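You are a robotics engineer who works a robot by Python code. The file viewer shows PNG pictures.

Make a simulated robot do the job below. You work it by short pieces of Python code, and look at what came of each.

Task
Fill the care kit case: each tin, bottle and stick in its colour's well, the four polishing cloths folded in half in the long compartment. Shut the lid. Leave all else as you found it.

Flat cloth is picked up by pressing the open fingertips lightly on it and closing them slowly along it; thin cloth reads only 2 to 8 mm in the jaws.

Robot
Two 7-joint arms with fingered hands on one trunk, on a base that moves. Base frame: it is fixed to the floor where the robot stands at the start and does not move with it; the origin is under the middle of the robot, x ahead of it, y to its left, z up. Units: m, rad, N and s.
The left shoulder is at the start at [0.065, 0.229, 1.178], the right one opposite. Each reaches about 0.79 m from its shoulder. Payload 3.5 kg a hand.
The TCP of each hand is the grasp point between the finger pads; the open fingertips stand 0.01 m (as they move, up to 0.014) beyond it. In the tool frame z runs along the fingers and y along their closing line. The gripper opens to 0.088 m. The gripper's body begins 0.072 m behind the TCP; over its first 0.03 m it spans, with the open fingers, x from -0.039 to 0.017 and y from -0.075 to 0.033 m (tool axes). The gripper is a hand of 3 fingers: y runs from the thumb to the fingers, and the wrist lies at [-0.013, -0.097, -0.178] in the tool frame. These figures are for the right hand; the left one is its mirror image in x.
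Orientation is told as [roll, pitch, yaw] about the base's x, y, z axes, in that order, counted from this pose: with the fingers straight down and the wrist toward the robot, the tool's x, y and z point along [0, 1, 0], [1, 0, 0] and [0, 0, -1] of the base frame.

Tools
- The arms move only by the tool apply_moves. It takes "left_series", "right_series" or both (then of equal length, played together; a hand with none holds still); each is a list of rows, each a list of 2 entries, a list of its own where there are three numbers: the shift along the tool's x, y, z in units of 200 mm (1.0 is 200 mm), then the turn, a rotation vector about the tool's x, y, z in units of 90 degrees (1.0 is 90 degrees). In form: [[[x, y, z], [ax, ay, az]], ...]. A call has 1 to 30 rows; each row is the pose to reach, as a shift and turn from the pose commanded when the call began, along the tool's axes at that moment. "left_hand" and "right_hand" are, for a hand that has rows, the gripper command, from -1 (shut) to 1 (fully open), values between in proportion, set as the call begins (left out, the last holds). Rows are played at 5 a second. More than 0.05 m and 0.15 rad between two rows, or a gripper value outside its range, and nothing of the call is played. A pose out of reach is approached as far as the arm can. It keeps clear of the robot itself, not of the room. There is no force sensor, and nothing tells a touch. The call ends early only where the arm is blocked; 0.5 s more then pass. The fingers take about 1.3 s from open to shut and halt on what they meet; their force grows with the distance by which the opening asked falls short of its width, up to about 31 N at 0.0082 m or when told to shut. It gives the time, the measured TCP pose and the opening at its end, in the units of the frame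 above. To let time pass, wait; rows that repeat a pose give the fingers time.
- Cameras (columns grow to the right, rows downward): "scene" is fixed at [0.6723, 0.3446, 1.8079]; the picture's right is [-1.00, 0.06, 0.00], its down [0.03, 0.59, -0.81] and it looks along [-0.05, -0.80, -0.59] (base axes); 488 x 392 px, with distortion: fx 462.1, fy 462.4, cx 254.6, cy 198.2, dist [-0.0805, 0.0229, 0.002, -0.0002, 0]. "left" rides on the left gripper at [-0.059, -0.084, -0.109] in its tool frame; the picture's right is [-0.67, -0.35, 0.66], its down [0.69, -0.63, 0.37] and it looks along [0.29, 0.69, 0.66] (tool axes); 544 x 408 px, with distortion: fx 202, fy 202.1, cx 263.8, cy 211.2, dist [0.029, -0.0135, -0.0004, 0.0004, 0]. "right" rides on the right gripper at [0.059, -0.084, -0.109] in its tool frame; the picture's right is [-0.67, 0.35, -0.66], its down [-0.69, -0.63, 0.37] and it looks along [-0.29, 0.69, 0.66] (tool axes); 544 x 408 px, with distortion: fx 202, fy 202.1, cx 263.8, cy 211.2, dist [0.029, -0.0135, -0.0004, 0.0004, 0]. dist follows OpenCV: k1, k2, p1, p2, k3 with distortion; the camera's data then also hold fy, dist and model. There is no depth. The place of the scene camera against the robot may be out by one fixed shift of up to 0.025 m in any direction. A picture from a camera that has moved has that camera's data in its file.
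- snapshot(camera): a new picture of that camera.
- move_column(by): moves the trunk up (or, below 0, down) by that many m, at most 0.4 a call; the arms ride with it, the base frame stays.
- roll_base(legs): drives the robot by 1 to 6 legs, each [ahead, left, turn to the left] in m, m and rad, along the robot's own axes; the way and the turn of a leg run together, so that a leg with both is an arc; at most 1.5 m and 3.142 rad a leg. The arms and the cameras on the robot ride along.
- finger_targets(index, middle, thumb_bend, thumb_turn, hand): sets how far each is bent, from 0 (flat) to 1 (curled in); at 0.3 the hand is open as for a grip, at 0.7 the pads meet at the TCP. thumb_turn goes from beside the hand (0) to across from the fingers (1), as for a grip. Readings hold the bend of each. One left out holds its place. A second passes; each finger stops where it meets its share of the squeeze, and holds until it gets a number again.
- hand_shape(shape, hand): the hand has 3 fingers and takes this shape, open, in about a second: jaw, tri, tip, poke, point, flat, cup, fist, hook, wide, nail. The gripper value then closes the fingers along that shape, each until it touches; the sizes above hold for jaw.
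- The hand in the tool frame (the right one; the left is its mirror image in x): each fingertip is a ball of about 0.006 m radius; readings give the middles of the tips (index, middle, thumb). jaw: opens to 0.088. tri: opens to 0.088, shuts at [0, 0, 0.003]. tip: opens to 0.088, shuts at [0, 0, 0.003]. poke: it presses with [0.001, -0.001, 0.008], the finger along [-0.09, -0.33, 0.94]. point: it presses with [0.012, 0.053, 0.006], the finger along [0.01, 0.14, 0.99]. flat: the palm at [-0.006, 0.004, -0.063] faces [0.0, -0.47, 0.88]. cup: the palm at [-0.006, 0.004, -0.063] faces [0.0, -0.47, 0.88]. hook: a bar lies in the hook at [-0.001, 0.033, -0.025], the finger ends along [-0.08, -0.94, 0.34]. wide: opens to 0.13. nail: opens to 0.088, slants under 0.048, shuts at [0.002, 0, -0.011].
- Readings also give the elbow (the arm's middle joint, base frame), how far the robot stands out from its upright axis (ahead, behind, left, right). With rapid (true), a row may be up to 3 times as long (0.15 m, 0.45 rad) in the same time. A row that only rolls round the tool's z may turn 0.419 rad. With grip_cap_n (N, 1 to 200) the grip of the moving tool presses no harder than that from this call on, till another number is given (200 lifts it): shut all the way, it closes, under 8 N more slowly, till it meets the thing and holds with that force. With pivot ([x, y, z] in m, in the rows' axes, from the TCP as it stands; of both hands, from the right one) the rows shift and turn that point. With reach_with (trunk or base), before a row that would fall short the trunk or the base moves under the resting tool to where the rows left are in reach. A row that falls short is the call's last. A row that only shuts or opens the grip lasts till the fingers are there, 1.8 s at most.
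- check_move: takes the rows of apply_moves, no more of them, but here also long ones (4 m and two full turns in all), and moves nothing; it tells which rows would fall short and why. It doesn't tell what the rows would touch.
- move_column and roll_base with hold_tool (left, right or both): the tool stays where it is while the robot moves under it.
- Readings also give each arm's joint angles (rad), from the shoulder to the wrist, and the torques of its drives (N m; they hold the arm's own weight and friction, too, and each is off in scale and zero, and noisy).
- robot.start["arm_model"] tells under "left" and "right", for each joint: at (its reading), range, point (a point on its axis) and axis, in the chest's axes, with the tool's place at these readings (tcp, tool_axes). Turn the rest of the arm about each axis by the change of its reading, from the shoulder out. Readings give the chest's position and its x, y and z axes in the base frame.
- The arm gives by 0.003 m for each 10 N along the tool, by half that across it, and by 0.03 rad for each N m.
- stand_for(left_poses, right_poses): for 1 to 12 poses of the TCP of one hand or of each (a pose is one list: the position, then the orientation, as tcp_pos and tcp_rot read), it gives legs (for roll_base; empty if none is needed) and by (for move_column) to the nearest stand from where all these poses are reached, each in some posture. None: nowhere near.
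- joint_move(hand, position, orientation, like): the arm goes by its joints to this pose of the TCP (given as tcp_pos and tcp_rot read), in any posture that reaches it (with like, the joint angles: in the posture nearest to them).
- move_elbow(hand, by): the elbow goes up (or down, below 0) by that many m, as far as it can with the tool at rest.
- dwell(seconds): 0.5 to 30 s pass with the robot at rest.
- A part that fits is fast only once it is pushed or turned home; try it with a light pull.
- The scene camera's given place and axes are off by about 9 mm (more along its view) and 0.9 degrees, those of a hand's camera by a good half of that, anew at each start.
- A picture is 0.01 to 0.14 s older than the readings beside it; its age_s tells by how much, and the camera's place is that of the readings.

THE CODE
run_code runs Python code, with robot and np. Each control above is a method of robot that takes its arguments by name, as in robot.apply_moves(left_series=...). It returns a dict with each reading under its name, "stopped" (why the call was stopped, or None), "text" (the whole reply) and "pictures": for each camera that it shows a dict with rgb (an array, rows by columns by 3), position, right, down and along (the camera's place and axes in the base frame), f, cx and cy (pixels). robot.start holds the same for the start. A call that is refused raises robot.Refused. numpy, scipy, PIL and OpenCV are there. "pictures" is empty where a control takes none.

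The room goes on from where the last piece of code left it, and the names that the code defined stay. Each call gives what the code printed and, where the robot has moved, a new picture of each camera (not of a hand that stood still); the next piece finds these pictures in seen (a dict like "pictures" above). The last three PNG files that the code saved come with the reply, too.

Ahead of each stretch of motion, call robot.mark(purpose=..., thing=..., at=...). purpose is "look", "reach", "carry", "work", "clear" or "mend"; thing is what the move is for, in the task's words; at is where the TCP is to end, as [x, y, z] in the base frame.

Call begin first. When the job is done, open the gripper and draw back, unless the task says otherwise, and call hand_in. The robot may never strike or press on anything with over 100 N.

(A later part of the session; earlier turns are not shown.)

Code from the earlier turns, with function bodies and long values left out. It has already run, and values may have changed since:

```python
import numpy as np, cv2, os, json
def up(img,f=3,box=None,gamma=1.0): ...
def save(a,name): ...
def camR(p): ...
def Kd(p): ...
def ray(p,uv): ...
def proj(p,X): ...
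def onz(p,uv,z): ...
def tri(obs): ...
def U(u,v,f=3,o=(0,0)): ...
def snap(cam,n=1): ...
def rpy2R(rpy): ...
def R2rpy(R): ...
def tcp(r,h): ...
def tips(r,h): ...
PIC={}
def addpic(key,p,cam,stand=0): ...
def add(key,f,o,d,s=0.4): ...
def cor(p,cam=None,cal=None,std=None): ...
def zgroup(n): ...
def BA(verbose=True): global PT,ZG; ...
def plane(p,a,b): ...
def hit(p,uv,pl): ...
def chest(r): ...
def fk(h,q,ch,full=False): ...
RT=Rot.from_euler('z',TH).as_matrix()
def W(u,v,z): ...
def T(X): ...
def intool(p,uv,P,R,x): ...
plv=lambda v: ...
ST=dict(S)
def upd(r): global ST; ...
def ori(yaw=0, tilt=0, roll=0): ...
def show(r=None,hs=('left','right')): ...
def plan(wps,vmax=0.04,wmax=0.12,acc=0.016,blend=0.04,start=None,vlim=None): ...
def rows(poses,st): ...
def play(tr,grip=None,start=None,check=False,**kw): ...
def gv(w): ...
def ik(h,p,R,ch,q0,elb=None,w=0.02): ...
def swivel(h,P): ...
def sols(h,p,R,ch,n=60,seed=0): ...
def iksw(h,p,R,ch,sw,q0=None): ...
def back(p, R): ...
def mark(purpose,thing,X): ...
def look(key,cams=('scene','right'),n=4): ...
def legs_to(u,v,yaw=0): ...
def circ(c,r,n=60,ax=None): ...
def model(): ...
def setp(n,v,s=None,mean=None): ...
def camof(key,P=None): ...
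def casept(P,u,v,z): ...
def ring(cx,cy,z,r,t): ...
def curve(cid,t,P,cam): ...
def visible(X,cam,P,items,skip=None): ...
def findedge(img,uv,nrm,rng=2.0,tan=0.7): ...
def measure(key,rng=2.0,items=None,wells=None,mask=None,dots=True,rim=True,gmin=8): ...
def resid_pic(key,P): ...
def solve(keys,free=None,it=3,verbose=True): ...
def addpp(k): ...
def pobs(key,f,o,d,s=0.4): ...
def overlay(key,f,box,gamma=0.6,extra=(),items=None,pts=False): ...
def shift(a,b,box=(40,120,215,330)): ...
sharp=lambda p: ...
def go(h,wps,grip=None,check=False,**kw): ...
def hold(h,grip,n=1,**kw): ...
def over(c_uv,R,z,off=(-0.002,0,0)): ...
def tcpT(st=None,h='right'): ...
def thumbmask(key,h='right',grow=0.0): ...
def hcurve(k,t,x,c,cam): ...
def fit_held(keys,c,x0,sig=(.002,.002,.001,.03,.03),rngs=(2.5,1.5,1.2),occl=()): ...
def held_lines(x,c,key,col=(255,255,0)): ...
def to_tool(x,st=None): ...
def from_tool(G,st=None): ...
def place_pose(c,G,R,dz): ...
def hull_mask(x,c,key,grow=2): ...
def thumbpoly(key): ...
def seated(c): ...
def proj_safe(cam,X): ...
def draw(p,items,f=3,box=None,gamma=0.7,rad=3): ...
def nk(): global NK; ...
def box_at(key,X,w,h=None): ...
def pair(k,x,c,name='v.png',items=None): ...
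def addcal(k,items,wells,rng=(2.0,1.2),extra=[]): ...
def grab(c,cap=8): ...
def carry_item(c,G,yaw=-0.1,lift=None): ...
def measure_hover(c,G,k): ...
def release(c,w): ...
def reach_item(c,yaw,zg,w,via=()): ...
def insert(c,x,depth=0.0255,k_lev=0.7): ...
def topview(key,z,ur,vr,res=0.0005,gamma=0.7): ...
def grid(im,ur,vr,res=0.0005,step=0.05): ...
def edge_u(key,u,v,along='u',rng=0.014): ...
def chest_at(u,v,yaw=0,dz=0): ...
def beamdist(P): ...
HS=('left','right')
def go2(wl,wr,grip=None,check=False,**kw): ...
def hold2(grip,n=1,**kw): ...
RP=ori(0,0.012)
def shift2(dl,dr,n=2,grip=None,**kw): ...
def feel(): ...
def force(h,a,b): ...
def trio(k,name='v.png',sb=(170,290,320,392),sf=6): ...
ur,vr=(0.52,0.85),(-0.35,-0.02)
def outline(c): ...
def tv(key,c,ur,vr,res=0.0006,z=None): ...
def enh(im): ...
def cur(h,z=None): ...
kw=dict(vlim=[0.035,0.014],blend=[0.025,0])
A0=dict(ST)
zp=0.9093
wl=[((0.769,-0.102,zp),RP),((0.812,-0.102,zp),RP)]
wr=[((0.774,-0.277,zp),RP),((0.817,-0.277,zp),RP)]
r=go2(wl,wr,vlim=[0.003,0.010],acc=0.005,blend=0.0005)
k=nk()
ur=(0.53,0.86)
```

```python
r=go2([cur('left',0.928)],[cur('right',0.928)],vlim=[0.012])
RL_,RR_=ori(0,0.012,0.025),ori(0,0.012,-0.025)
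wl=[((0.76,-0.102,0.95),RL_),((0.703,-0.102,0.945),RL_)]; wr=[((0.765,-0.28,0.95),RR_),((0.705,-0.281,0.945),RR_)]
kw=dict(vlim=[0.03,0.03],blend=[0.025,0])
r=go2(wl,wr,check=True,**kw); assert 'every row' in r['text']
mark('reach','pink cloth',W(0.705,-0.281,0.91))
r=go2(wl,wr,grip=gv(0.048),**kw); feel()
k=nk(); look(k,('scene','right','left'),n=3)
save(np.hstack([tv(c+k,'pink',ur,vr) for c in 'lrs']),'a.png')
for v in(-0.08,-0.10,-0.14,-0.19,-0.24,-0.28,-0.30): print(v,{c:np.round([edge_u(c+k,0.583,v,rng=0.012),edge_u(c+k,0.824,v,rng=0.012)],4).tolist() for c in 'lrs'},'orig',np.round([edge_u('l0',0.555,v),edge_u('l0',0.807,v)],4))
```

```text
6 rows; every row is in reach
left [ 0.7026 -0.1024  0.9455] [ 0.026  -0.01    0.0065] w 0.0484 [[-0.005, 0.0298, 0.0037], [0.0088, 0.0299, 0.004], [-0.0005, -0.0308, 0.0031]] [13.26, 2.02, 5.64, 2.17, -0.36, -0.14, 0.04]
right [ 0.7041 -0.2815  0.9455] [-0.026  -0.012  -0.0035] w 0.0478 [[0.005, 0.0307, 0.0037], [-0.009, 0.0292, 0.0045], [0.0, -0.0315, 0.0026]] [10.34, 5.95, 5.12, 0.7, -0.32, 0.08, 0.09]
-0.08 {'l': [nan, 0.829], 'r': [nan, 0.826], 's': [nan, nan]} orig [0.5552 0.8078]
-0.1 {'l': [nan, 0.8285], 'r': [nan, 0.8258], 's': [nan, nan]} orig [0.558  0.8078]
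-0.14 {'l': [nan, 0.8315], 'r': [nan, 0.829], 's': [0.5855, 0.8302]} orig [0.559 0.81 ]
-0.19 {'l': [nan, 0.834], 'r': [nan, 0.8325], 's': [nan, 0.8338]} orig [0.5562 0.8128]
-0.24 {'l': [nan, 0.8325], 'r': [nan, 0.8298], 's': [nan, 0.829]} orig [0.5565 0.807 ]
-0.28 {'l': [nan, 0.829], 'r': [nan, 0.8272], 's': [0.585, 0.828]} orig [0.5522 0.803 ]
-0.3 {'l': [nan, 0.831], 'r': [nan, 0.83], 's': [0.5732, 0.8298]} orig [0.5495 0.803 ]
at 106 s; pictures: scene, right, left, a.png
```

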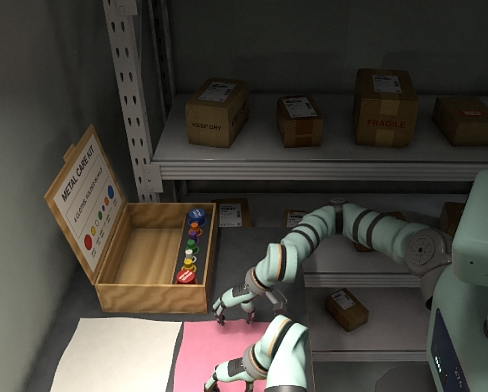

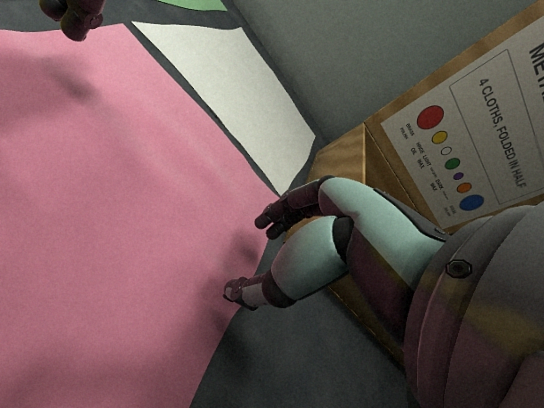

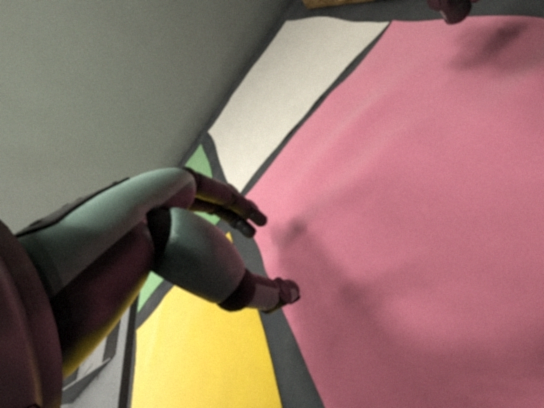

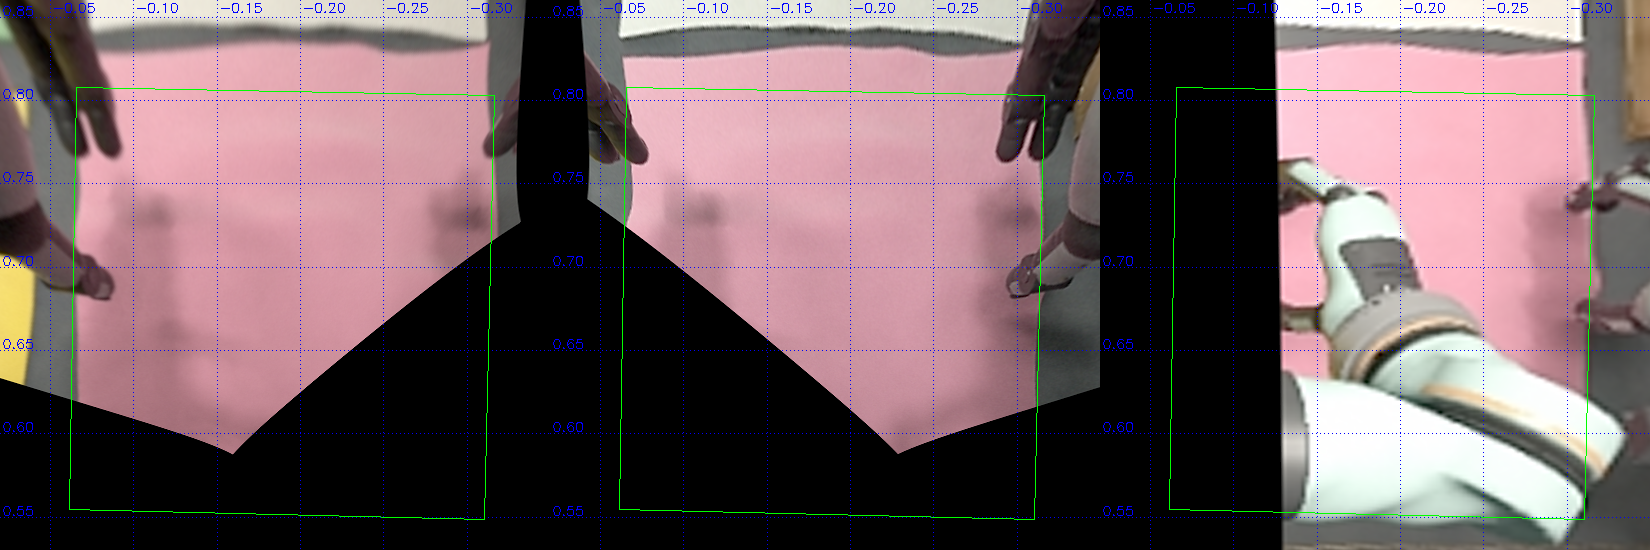

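```python
def tipsy(): return ' | '.join(h[0]+' '+str(np.round(np.array(ST[h+'_fingertips'])[:,1]*1000,1))+' z'+str(np.round(np.array(ST[h+'_fingertips'])[:,2]*1000,1))+' tcp'+str(np.round(tcpT(h=h)[0][[0,2]],4)) for h in HS)
zp=0.9097
wl=[((0.705,-0.102,0.916),RL_),((0.705,-0.102,zp),RL_)]; wr=[((0.706,-0.281,0.916),RR_),((0.706,-0.281,zp),RR_)]
A0=dict(ST)
r=go2(wl,wr,vlim=[0.012,0.003],acc=0.008,blend=0.001); print(tipsy(),[force(h,A0,ST) for h in HS])
k0=nk(); look(k0,('scene','right','left'),n=1)
for w in(0.040,0.032):
    r=hold2(gv(w),grip_cap_n=200); print(ST['clock'],w,tipsy())
k=nk(); look(k,('scene','right','left'),n=1)
save(np.hstack([tv(c+k,'pink',ur,vr) for c in 'lrs']),'a.png'); trio(k)
def edges(k,near,far,vs=(-0.10,-0.14,-0.28)):
    for v in vs: print(v,{c:np.round([edge_u(c+k,near,v,rng=0.014),edge_u(c+k,far,v,rng=0.012)],4).tolist() for c in 'lrs'})
edges(k,0.592,0.818)
```

```text
l [ 29.8  29.9 -30.8] z[3.7 4.  3.1] tcp[0.7046 0.9107] | r [ 30.7  29.2 -31.5] z[3.7 4.5 2.6] tcp[0.706  0.9108] [array([-1.5296,  3.4361,  6.1524]), array([ 1.8972, -0.0685,  3.1501])]
108.5 0.04 l [ 9.9 12.4 -1.5] z[ 1.6  1.4 -2.6] tcp[0.705  0.9092] | r [ 14.9  20.  -12.3] z[2.1 2.1 1.4] tcp[0.7062 0.9095]
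114.4 0.032 l [ 22.1  22.  -22.9] z[3.3 3.1 3.1] tcp[0.7041 0.9106] | r [ 26.1  26.1 -26.7] z[2.9 2.3 3.2] tcp[0.7062 0.9107]
-0.1 {'l': [nan, nan], 'r': [nan, 0.8252], 's': [nan, nan]}
-0.14 {'l': [nan, nan], 'r': [nan, nan], 's': [nan, nan]}
-0.28 {'l': [nan, 0.8278], 'r': [nan, 0.8255], 's': [0.583, 0.8262]}
at 114 s; pictures: scene, right, left, a.png, v.png
```

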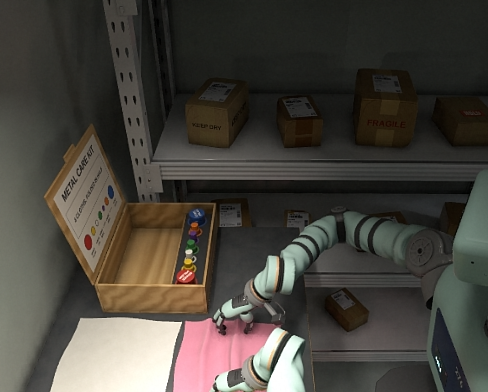

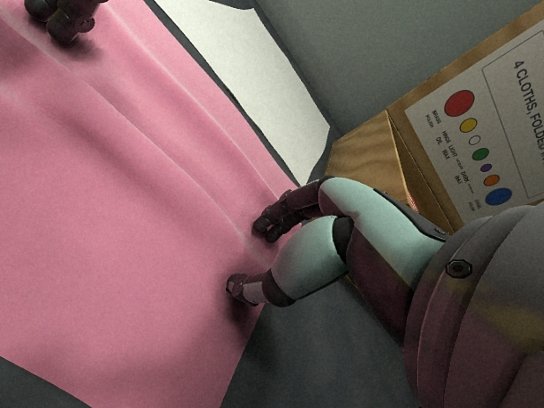

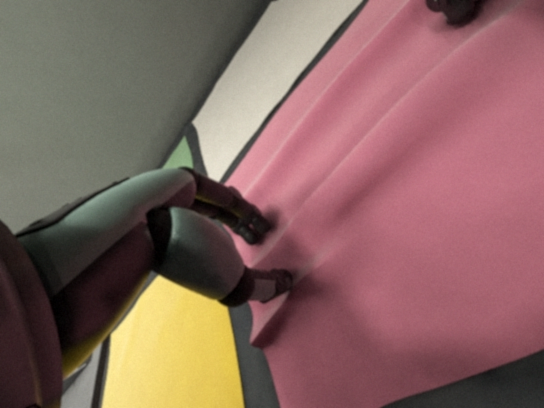

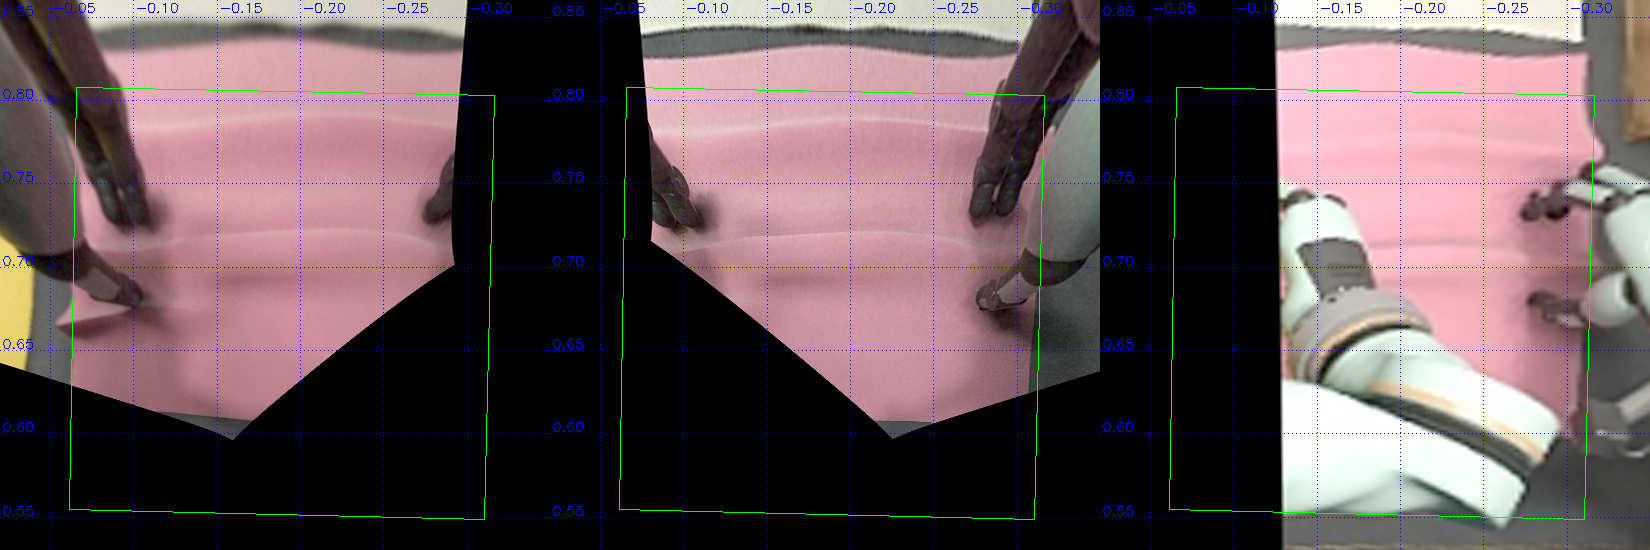

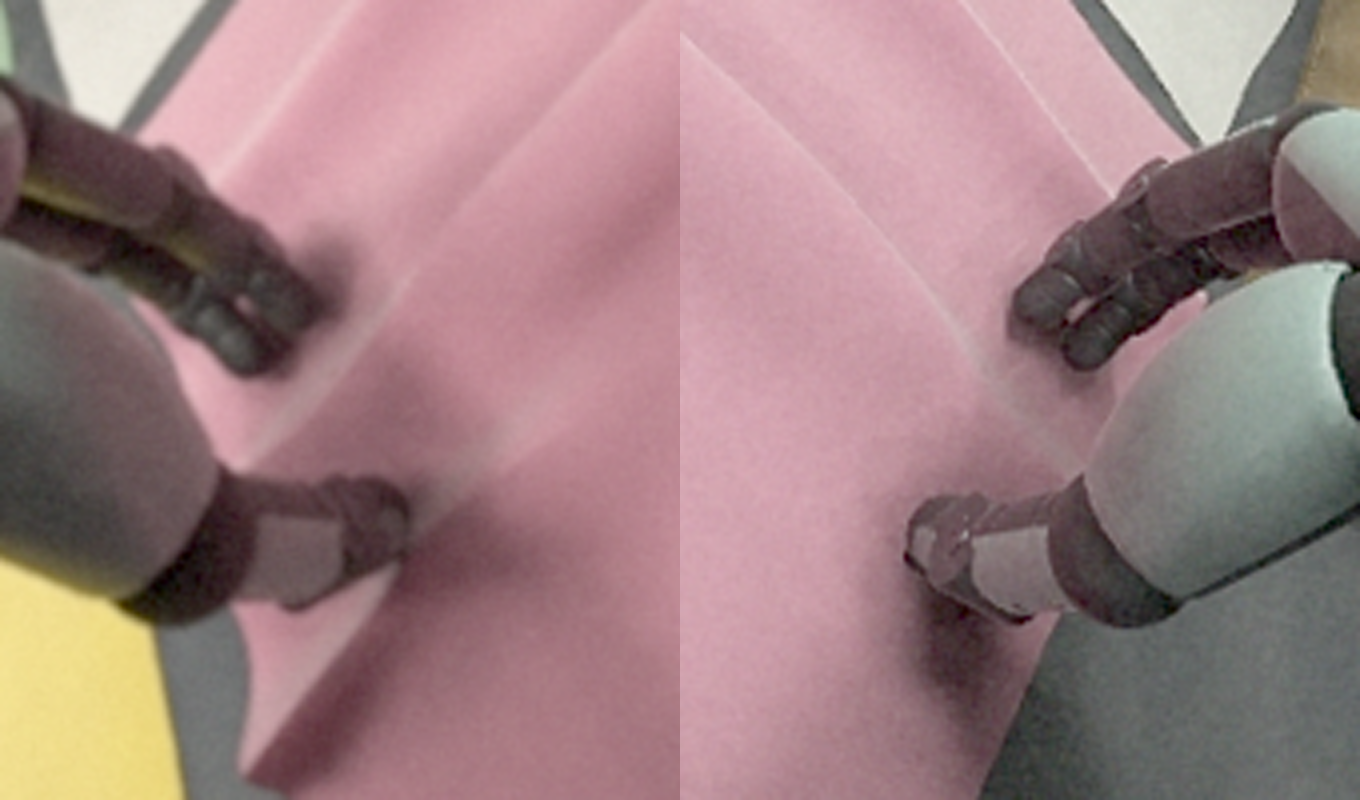

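```python
mark('mend','pink cloth',W(0.632,-0.281,0.912))
RLd,RRd=ori(0,0.10,0.0),ori(0,0.10,0.0)
wl=[cur('left',0.935),((0.69,-0.102,0.95),RLd)]; wr=[cur('right',0.935),((0.68,-0.281,0.95),RRd)]
r=go2(wl,wr,vlim=[0.015,0.02],blend=[0.01,0]); print(tipsy())
for h in HS:
    r=upd(robot.finger_targets(index=0.69,middle=0.69,thumb_bend=0.3,hand=h)); print(ST['clock'],tipsy(),ST[h+'_bend'],ST[h+'_fingertips'])
k=nk(); look(k,('scene','right','left'),n=2)
save(np.hstack([tv(c+k,'pink',ur,vr) for c in 'lrs']),'a.png')
edges(k,0.608,0.824,(-0.10,-0.12,-0.14,-0.19,-0.24,-0.28))
```

```text
l [ 22.1  22.2 -23.1] z[3.3 3.  2.7] tcp[0.6903 0.9486] | r [ 26.1  26.1 -26.7] z[2.9 2.3 3.2] tcp[0.6804 0.9486]
117.3 l [  7.3   7.8 -49.5] z[2.8 2.8 1.2] tcp[0.6904 0.949 ] | r [ 26.1  26.1 -26.7] z[2.9 2.3 3.2] tcp[0.6793 0.949 ] [0.69, 0.69, 0.34, 1.0] [[-0.0046, 0.0073, 0.0028], [0.0105, 0.0078, 0.0028], [0.0044, -0.0495, 0.0012]]
118.8 l [  7.3   7.8 -49.5] z[2.8 2.8 1.2] tcp[0.6904 0.949 ] | r [  7.5   7.7 -49.4] z[2.7 4.  1.4] tcp[0.6793 0.9489] [0.7, 0.68, 0.35, 1.0] [[0.0051, 0.0075, 0.0027], [-0.0082, 0.0077, 0.004], [-0.0041, -0.0494, 0.0014]]
-0.1 {'l': [nan, 0.8288], 'r': [nan, 0.8258], 's': [nan, nan]}
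-0.12 {'l': [nan, 0.8305], 'r': [nan, 0.8275], 's': [nan, nan]}
-0.14 {'l': [0.612, 0.8325], 'r': [nan, 0.8298], 's': [0.6128, 0.8302]}
-0.19 {'l': [nan, nan], 'r': [nan, 0.8332], 's': [0.6162, 0.834]}
-0.24 {'l': [nan, 0.8308], 'r': [0.6075, 0.8278], 's': [nan, 0.8288]}
-0.28 {'l': [nan, 0.828], 'r': [0.6022, 0.8258], 's': [0.601, 0.8262]}
at 119 s; pictures: scene, right, left, a.png
```

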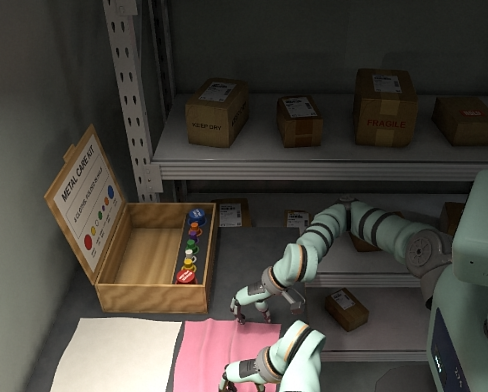

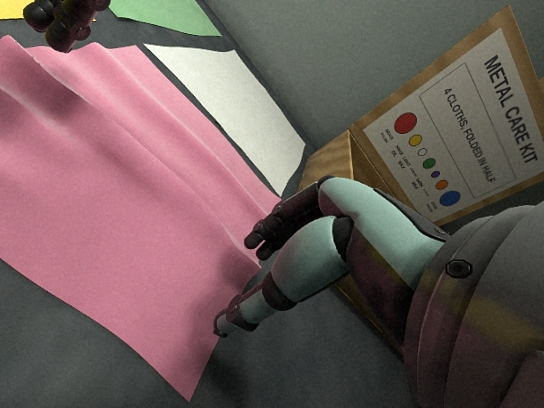

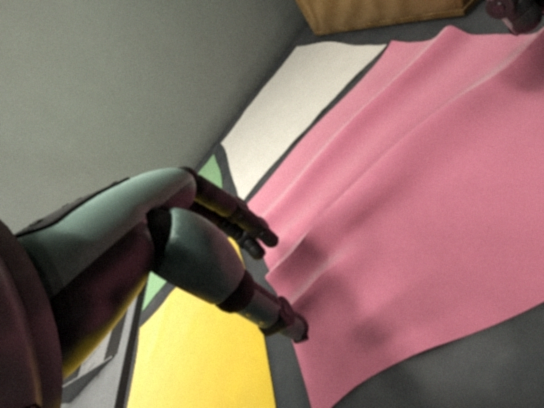

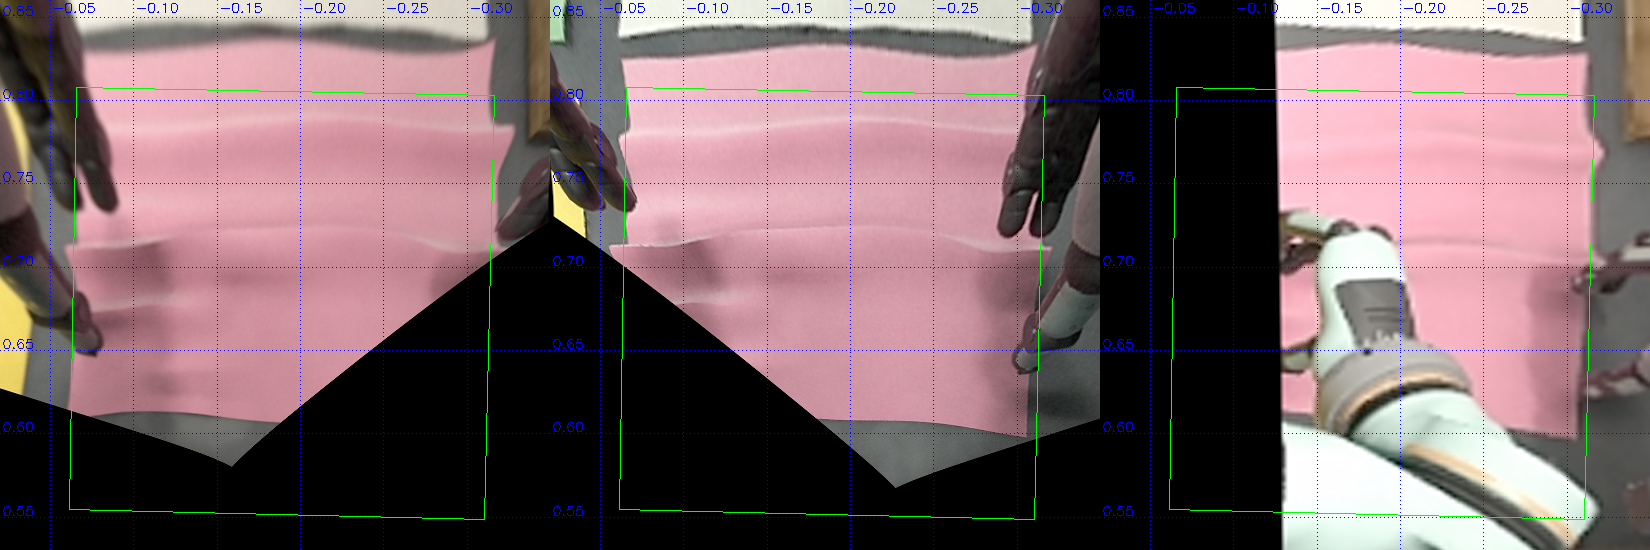

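```python
zp=0.912
wl=[((0.680,-0.102,0.918),RLd),((0.680,-0.102,zp),RLd),((0.635,-0.102,zp),RLd)]
wr=[((0.669,-0.279,0.918),RRd),((0.669,-0.279,zp),RRd),((0.635,-0.279,zp),RRd)]
kw=dict(vlim=[0.015,0.003,0.009],acc=0.006,blend=0.0005)
r=go2(wl,wr,check=True,**kw); assert 'every row' in r['text']
r=go2(wl,wr,**kw); print(tipsy())
k=nk(); look(k,('scene','right','left'),n=2)
save(np.hstack([tv(c+k,'pink',ur,vr) for c in 'lrs']),'a.png')
edges(k,0.574,0.820,(-0.10,-0.12,-0.14,-0.19,-0.24,-0.26,-0.28))
```

```text
13 rows; every row is in reach
l [  7.3   7.8 -45.3] z[2.8 2.8 2. ] tcp[0.6357 0.9131] | r [  7.5   7.7 -44.9] z[2.7 4.  1.7] tcp[0.6363 0.9134]
-0.1 {'l': [nan, 0.817], 'r': [nan, 0.8105], 's': [nan, nan]}
-0.12 {'l': [0.5808, 0.8202], 'r': [nan, 0.8145], 's': [nan, nan]}
-0.14 {'l': [0.5802, 0.8238], 'r': [nan, 0.818], 's': [0.5842, 0.821]}
-0.19 {'l': [nan, 0.8288], 'r': [nan, 0.8235], 's': [0.5618, 0.8255]}
-0.24 {'l': [nan, 0.8255], 'r': [0.5798, 0.8205], 's': [0.579, 0.8222]}
-0.26 {'l': [nan, 0.8245], 'r': [0.5785, 0.8198], 's': [0.578, 0.8218]}
-0.28 {'l': [nan, 0.8258], 'r': [0.5762, 0.821], 's': [0.5758, 0.823]}
at 122 s; pictures: scene, right, left, a.png
```

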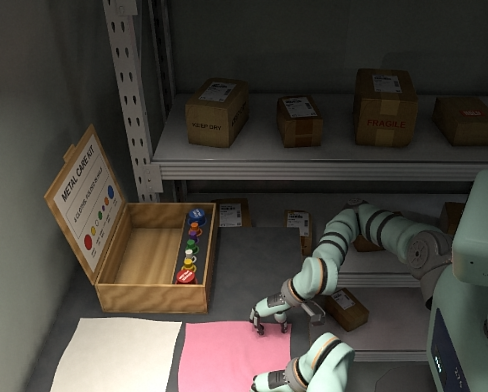

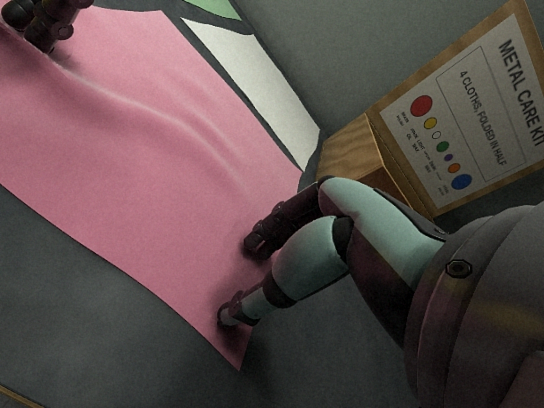

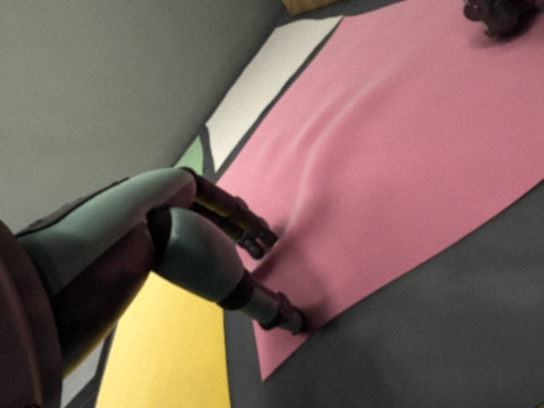

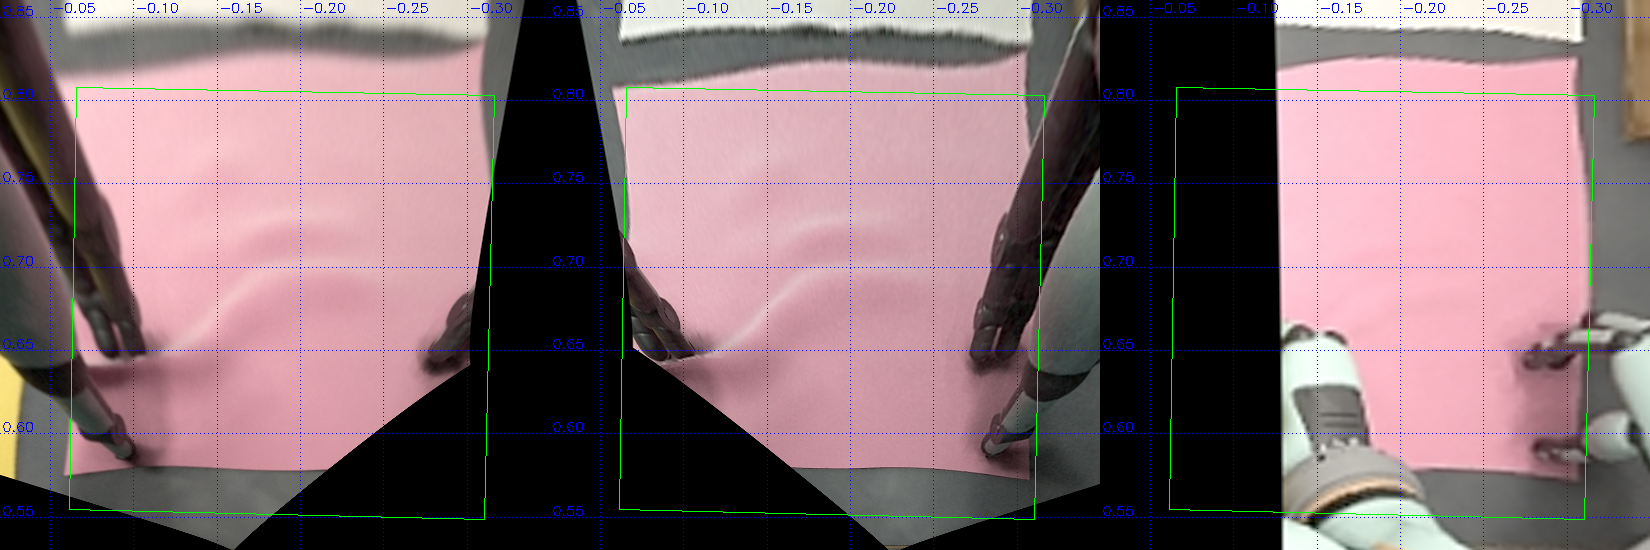

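```python
RLp,RRp=ori(0,0.03,0.015),ori(0,0.03,-0.015)
zp=0.9085
mark('reach','pink cloth',W(0.7195,-0.279,zp))
pl,pr=(0.7085,-0.101),(0.7195,-0.278)
wl=[cur('left',0.94),((*pl,0.94),RLp),((*pl,0.9145),RLp)]; wr=[cur('right',0.94),((*pr,0.94),RRp),((*pr,0.9145),RRp)]
kw=dict(vlim=[0.015,0.03,0.012],blend=[0.012,0.012,0])
r=go2(wl,wr,check=True,**kw); assert 'every row' in r['text']
r=go2(wl,wr,**kw); print(tipsy()); A0=dict(ST)
k=nk(); look(k,('scene','right','left'),n=2)
save(np.hstack([tv(c+k,'pink',ur,vr) for c in 'lrs']),'a.png')
edges(k,0.578,0.818,(-0.10,-0.12,-0.14,-0.26,-0.28))
```

```text
7 rows; every row is in reach
l [  7.3   7.8 -49. ] z[2.8 2.8 0.6] tcp[0.7081 0.9131] | r [  7.5   7.7 -49.4] z[2.7 4.  0.5] tcp[0.7195 0.9127]
-0.1 {'l': [nan, 0.8145], 'r': [nan, 0.8115], 's': [nan, nan]}
-0.12 {'l': [nan, 0.8178], 'r': [nan, 0.8148], 's': [nan, nan]}
-0.14 {'l': [nan, 0.8212], 'r': [nan, 0.8182], 's': [nan, 0.8195]}
-0.26 {'l': [nan, 0.8225], 'r': [nan, 0.8202], 's': [0.5755, 0.8212]}
-0.28 {'l': [nan, 0.8238], 'r': [nan, 0.822], 's': [0.5748, 0.8228]}
at 124 s; pictures: scene, right, left, a.png
```

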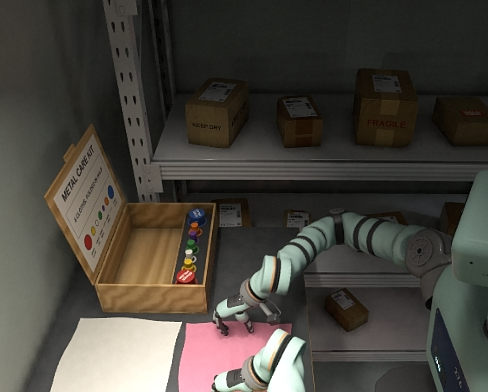

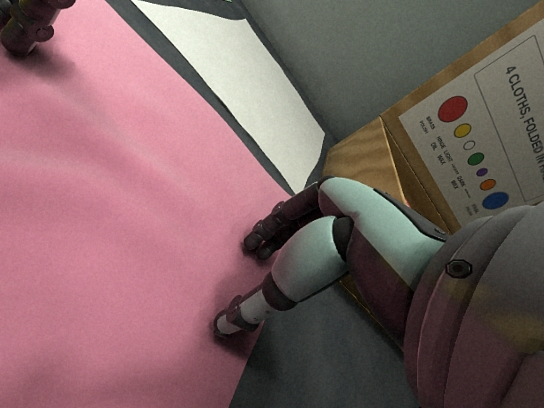

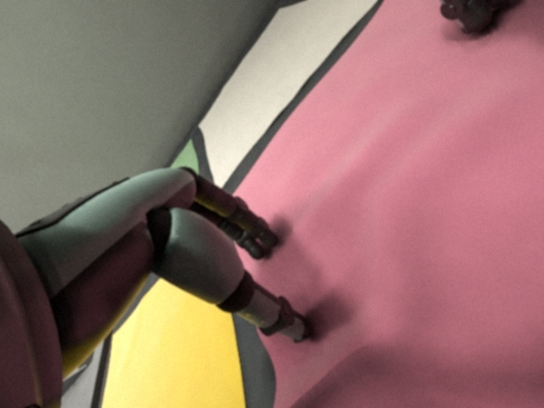

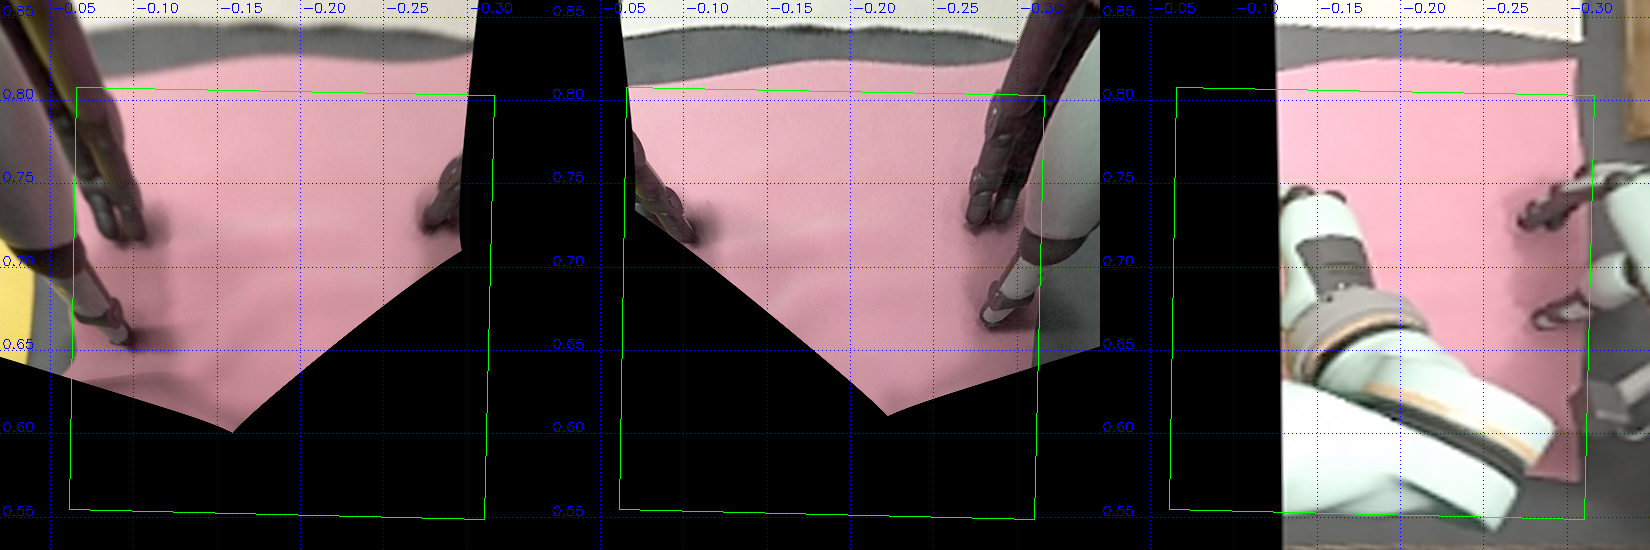

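```python
r=shift2((0,0,zp-tcpT(h='left')[0][2]),(0,0,zp-tcpT()[0][2])); print(tipsy(),[force(h,A0,ST) for h in HS])
r=upd(robot.finger_targets(thumb_bend=0.76,hand='right')); print(ST['clock'],tipsy(),ST['right_bend'],ST['right_fingertips'],force('right',A0,ST))
k=nk(); look(k,('scene','right','left'),n=2)
save(np.hstack([tv(c+k,'pink',ur,vr) for c in 'lrs']),'a.png')
a=up(PIC['l'+k]['rgb'],8,(220,190,320,310),0.5); b=up(PIC['r'+k]['rgb'],8,(205,190,305,310),0.45); save(np.hstack([a,b]),'v.png')
```

```text
l [  7.3   7.8 -49. ] z[2.8 2.8 0.6] tcp[0.7079 0.9104] | r [  7.5   6.9 -49.4] z[2.7 2.7 0.5] tcp[0.7188 0.9103] [array([-1.1701,  1.8686,  4.4546]), array([-0.971 , -1.2455,  5.7707])]
125.5 l [  7.3   7.8 -49.9] z[2.8 2.8 1.1] tcp[0.7075 0.9103] | r [ 8.1  8.3 -5.4] z[4.  4.3 1.4] tcp[0.7178 0.9107] [0.68, 0.68, 0.71, 1.0] [[0.0044, 0.0081, 0.004], [-0.0087, 0.0083, 0.0043], [0.0018, -0.0054, 0.0014]] [-3.3212 -0.3417  4.7697]
at 126 s; pictures: scene, right, a.png, v.png
```

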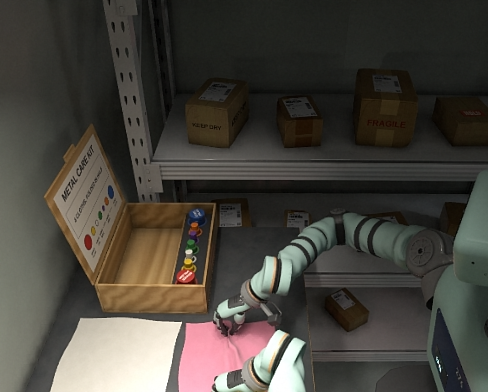

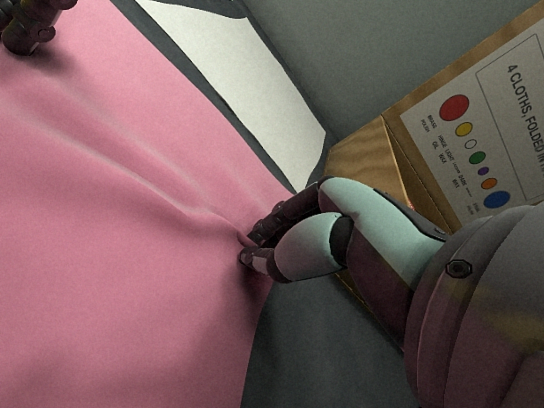

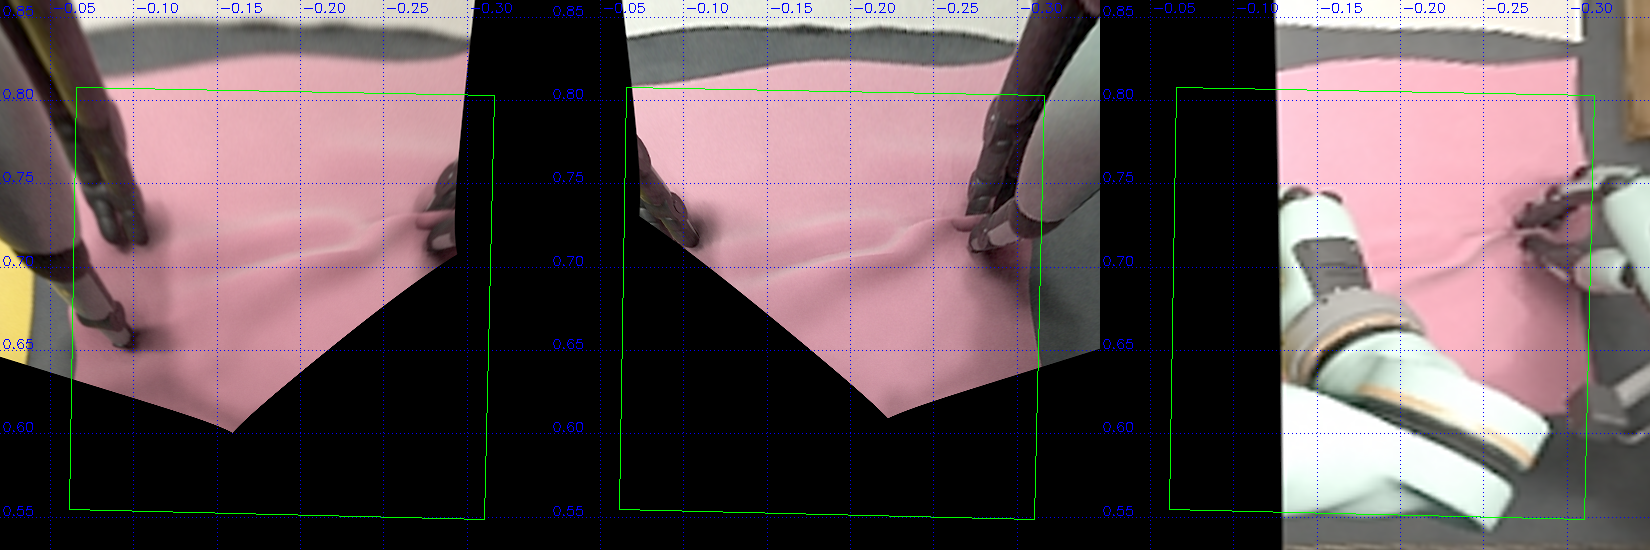

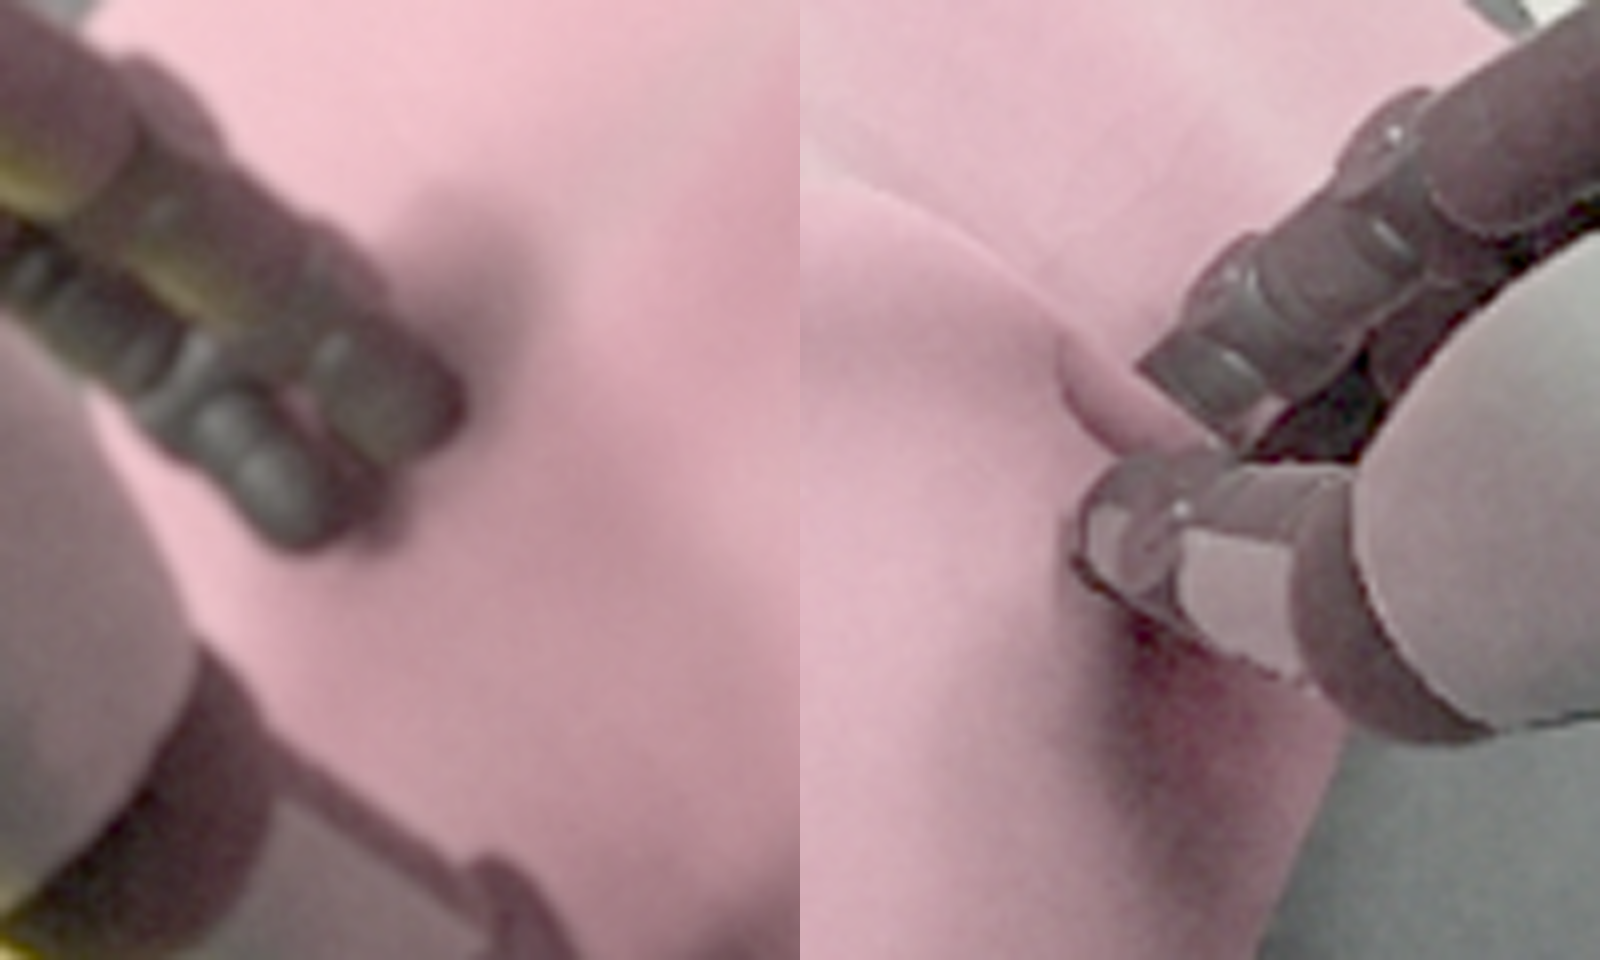

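```python
r=upd(robot.finger_targets(thumb_bend=0.76,hand='left')); print(ST['clock'],tipsy(),ST['left_bend'],ST['left_fingertips'],ST['right_fingertips'],ST['left_grip_width'],ST['right_grip_width'])
k=nk(); look(k,('scene','right','left'),n=2)
save(np.hstack([tv(c+k,'pink',ur,vr) for c in 'lrs']),'a.png')
a=up(PIC['l'+k]['rgb'],8,(220,190,320,310),0.5); b=up(PIC['r'+k]['rgb'],8,(205,190,305,310),0.45); save(np.hstack([a,b]),'v.png')
```

```text
126.7 l [ 8.3  7.8 -6.9] z[3.9 2.8 2.1] tcp[0.7058 0.9107] | r [ 8.1  8.3 -3.9] z[4.  4.3 2.1] tcp[0.7176 0.9106] [0.67, 0.69, 0.72, 1.0] [[-0.0047, 0.0083, 0.0039], [0.0105, 0.0078, 0.0028], [-0.0016, -0.0069, 0.0021]] [[0.0044, 0.0081, 0.004], [-0.0087, 0.0083, 0.0043], [0.002, -0.0039, 0.0021]] 0.0 0.0
at 127 s; pictures: scene, left, a.png, v.png
```

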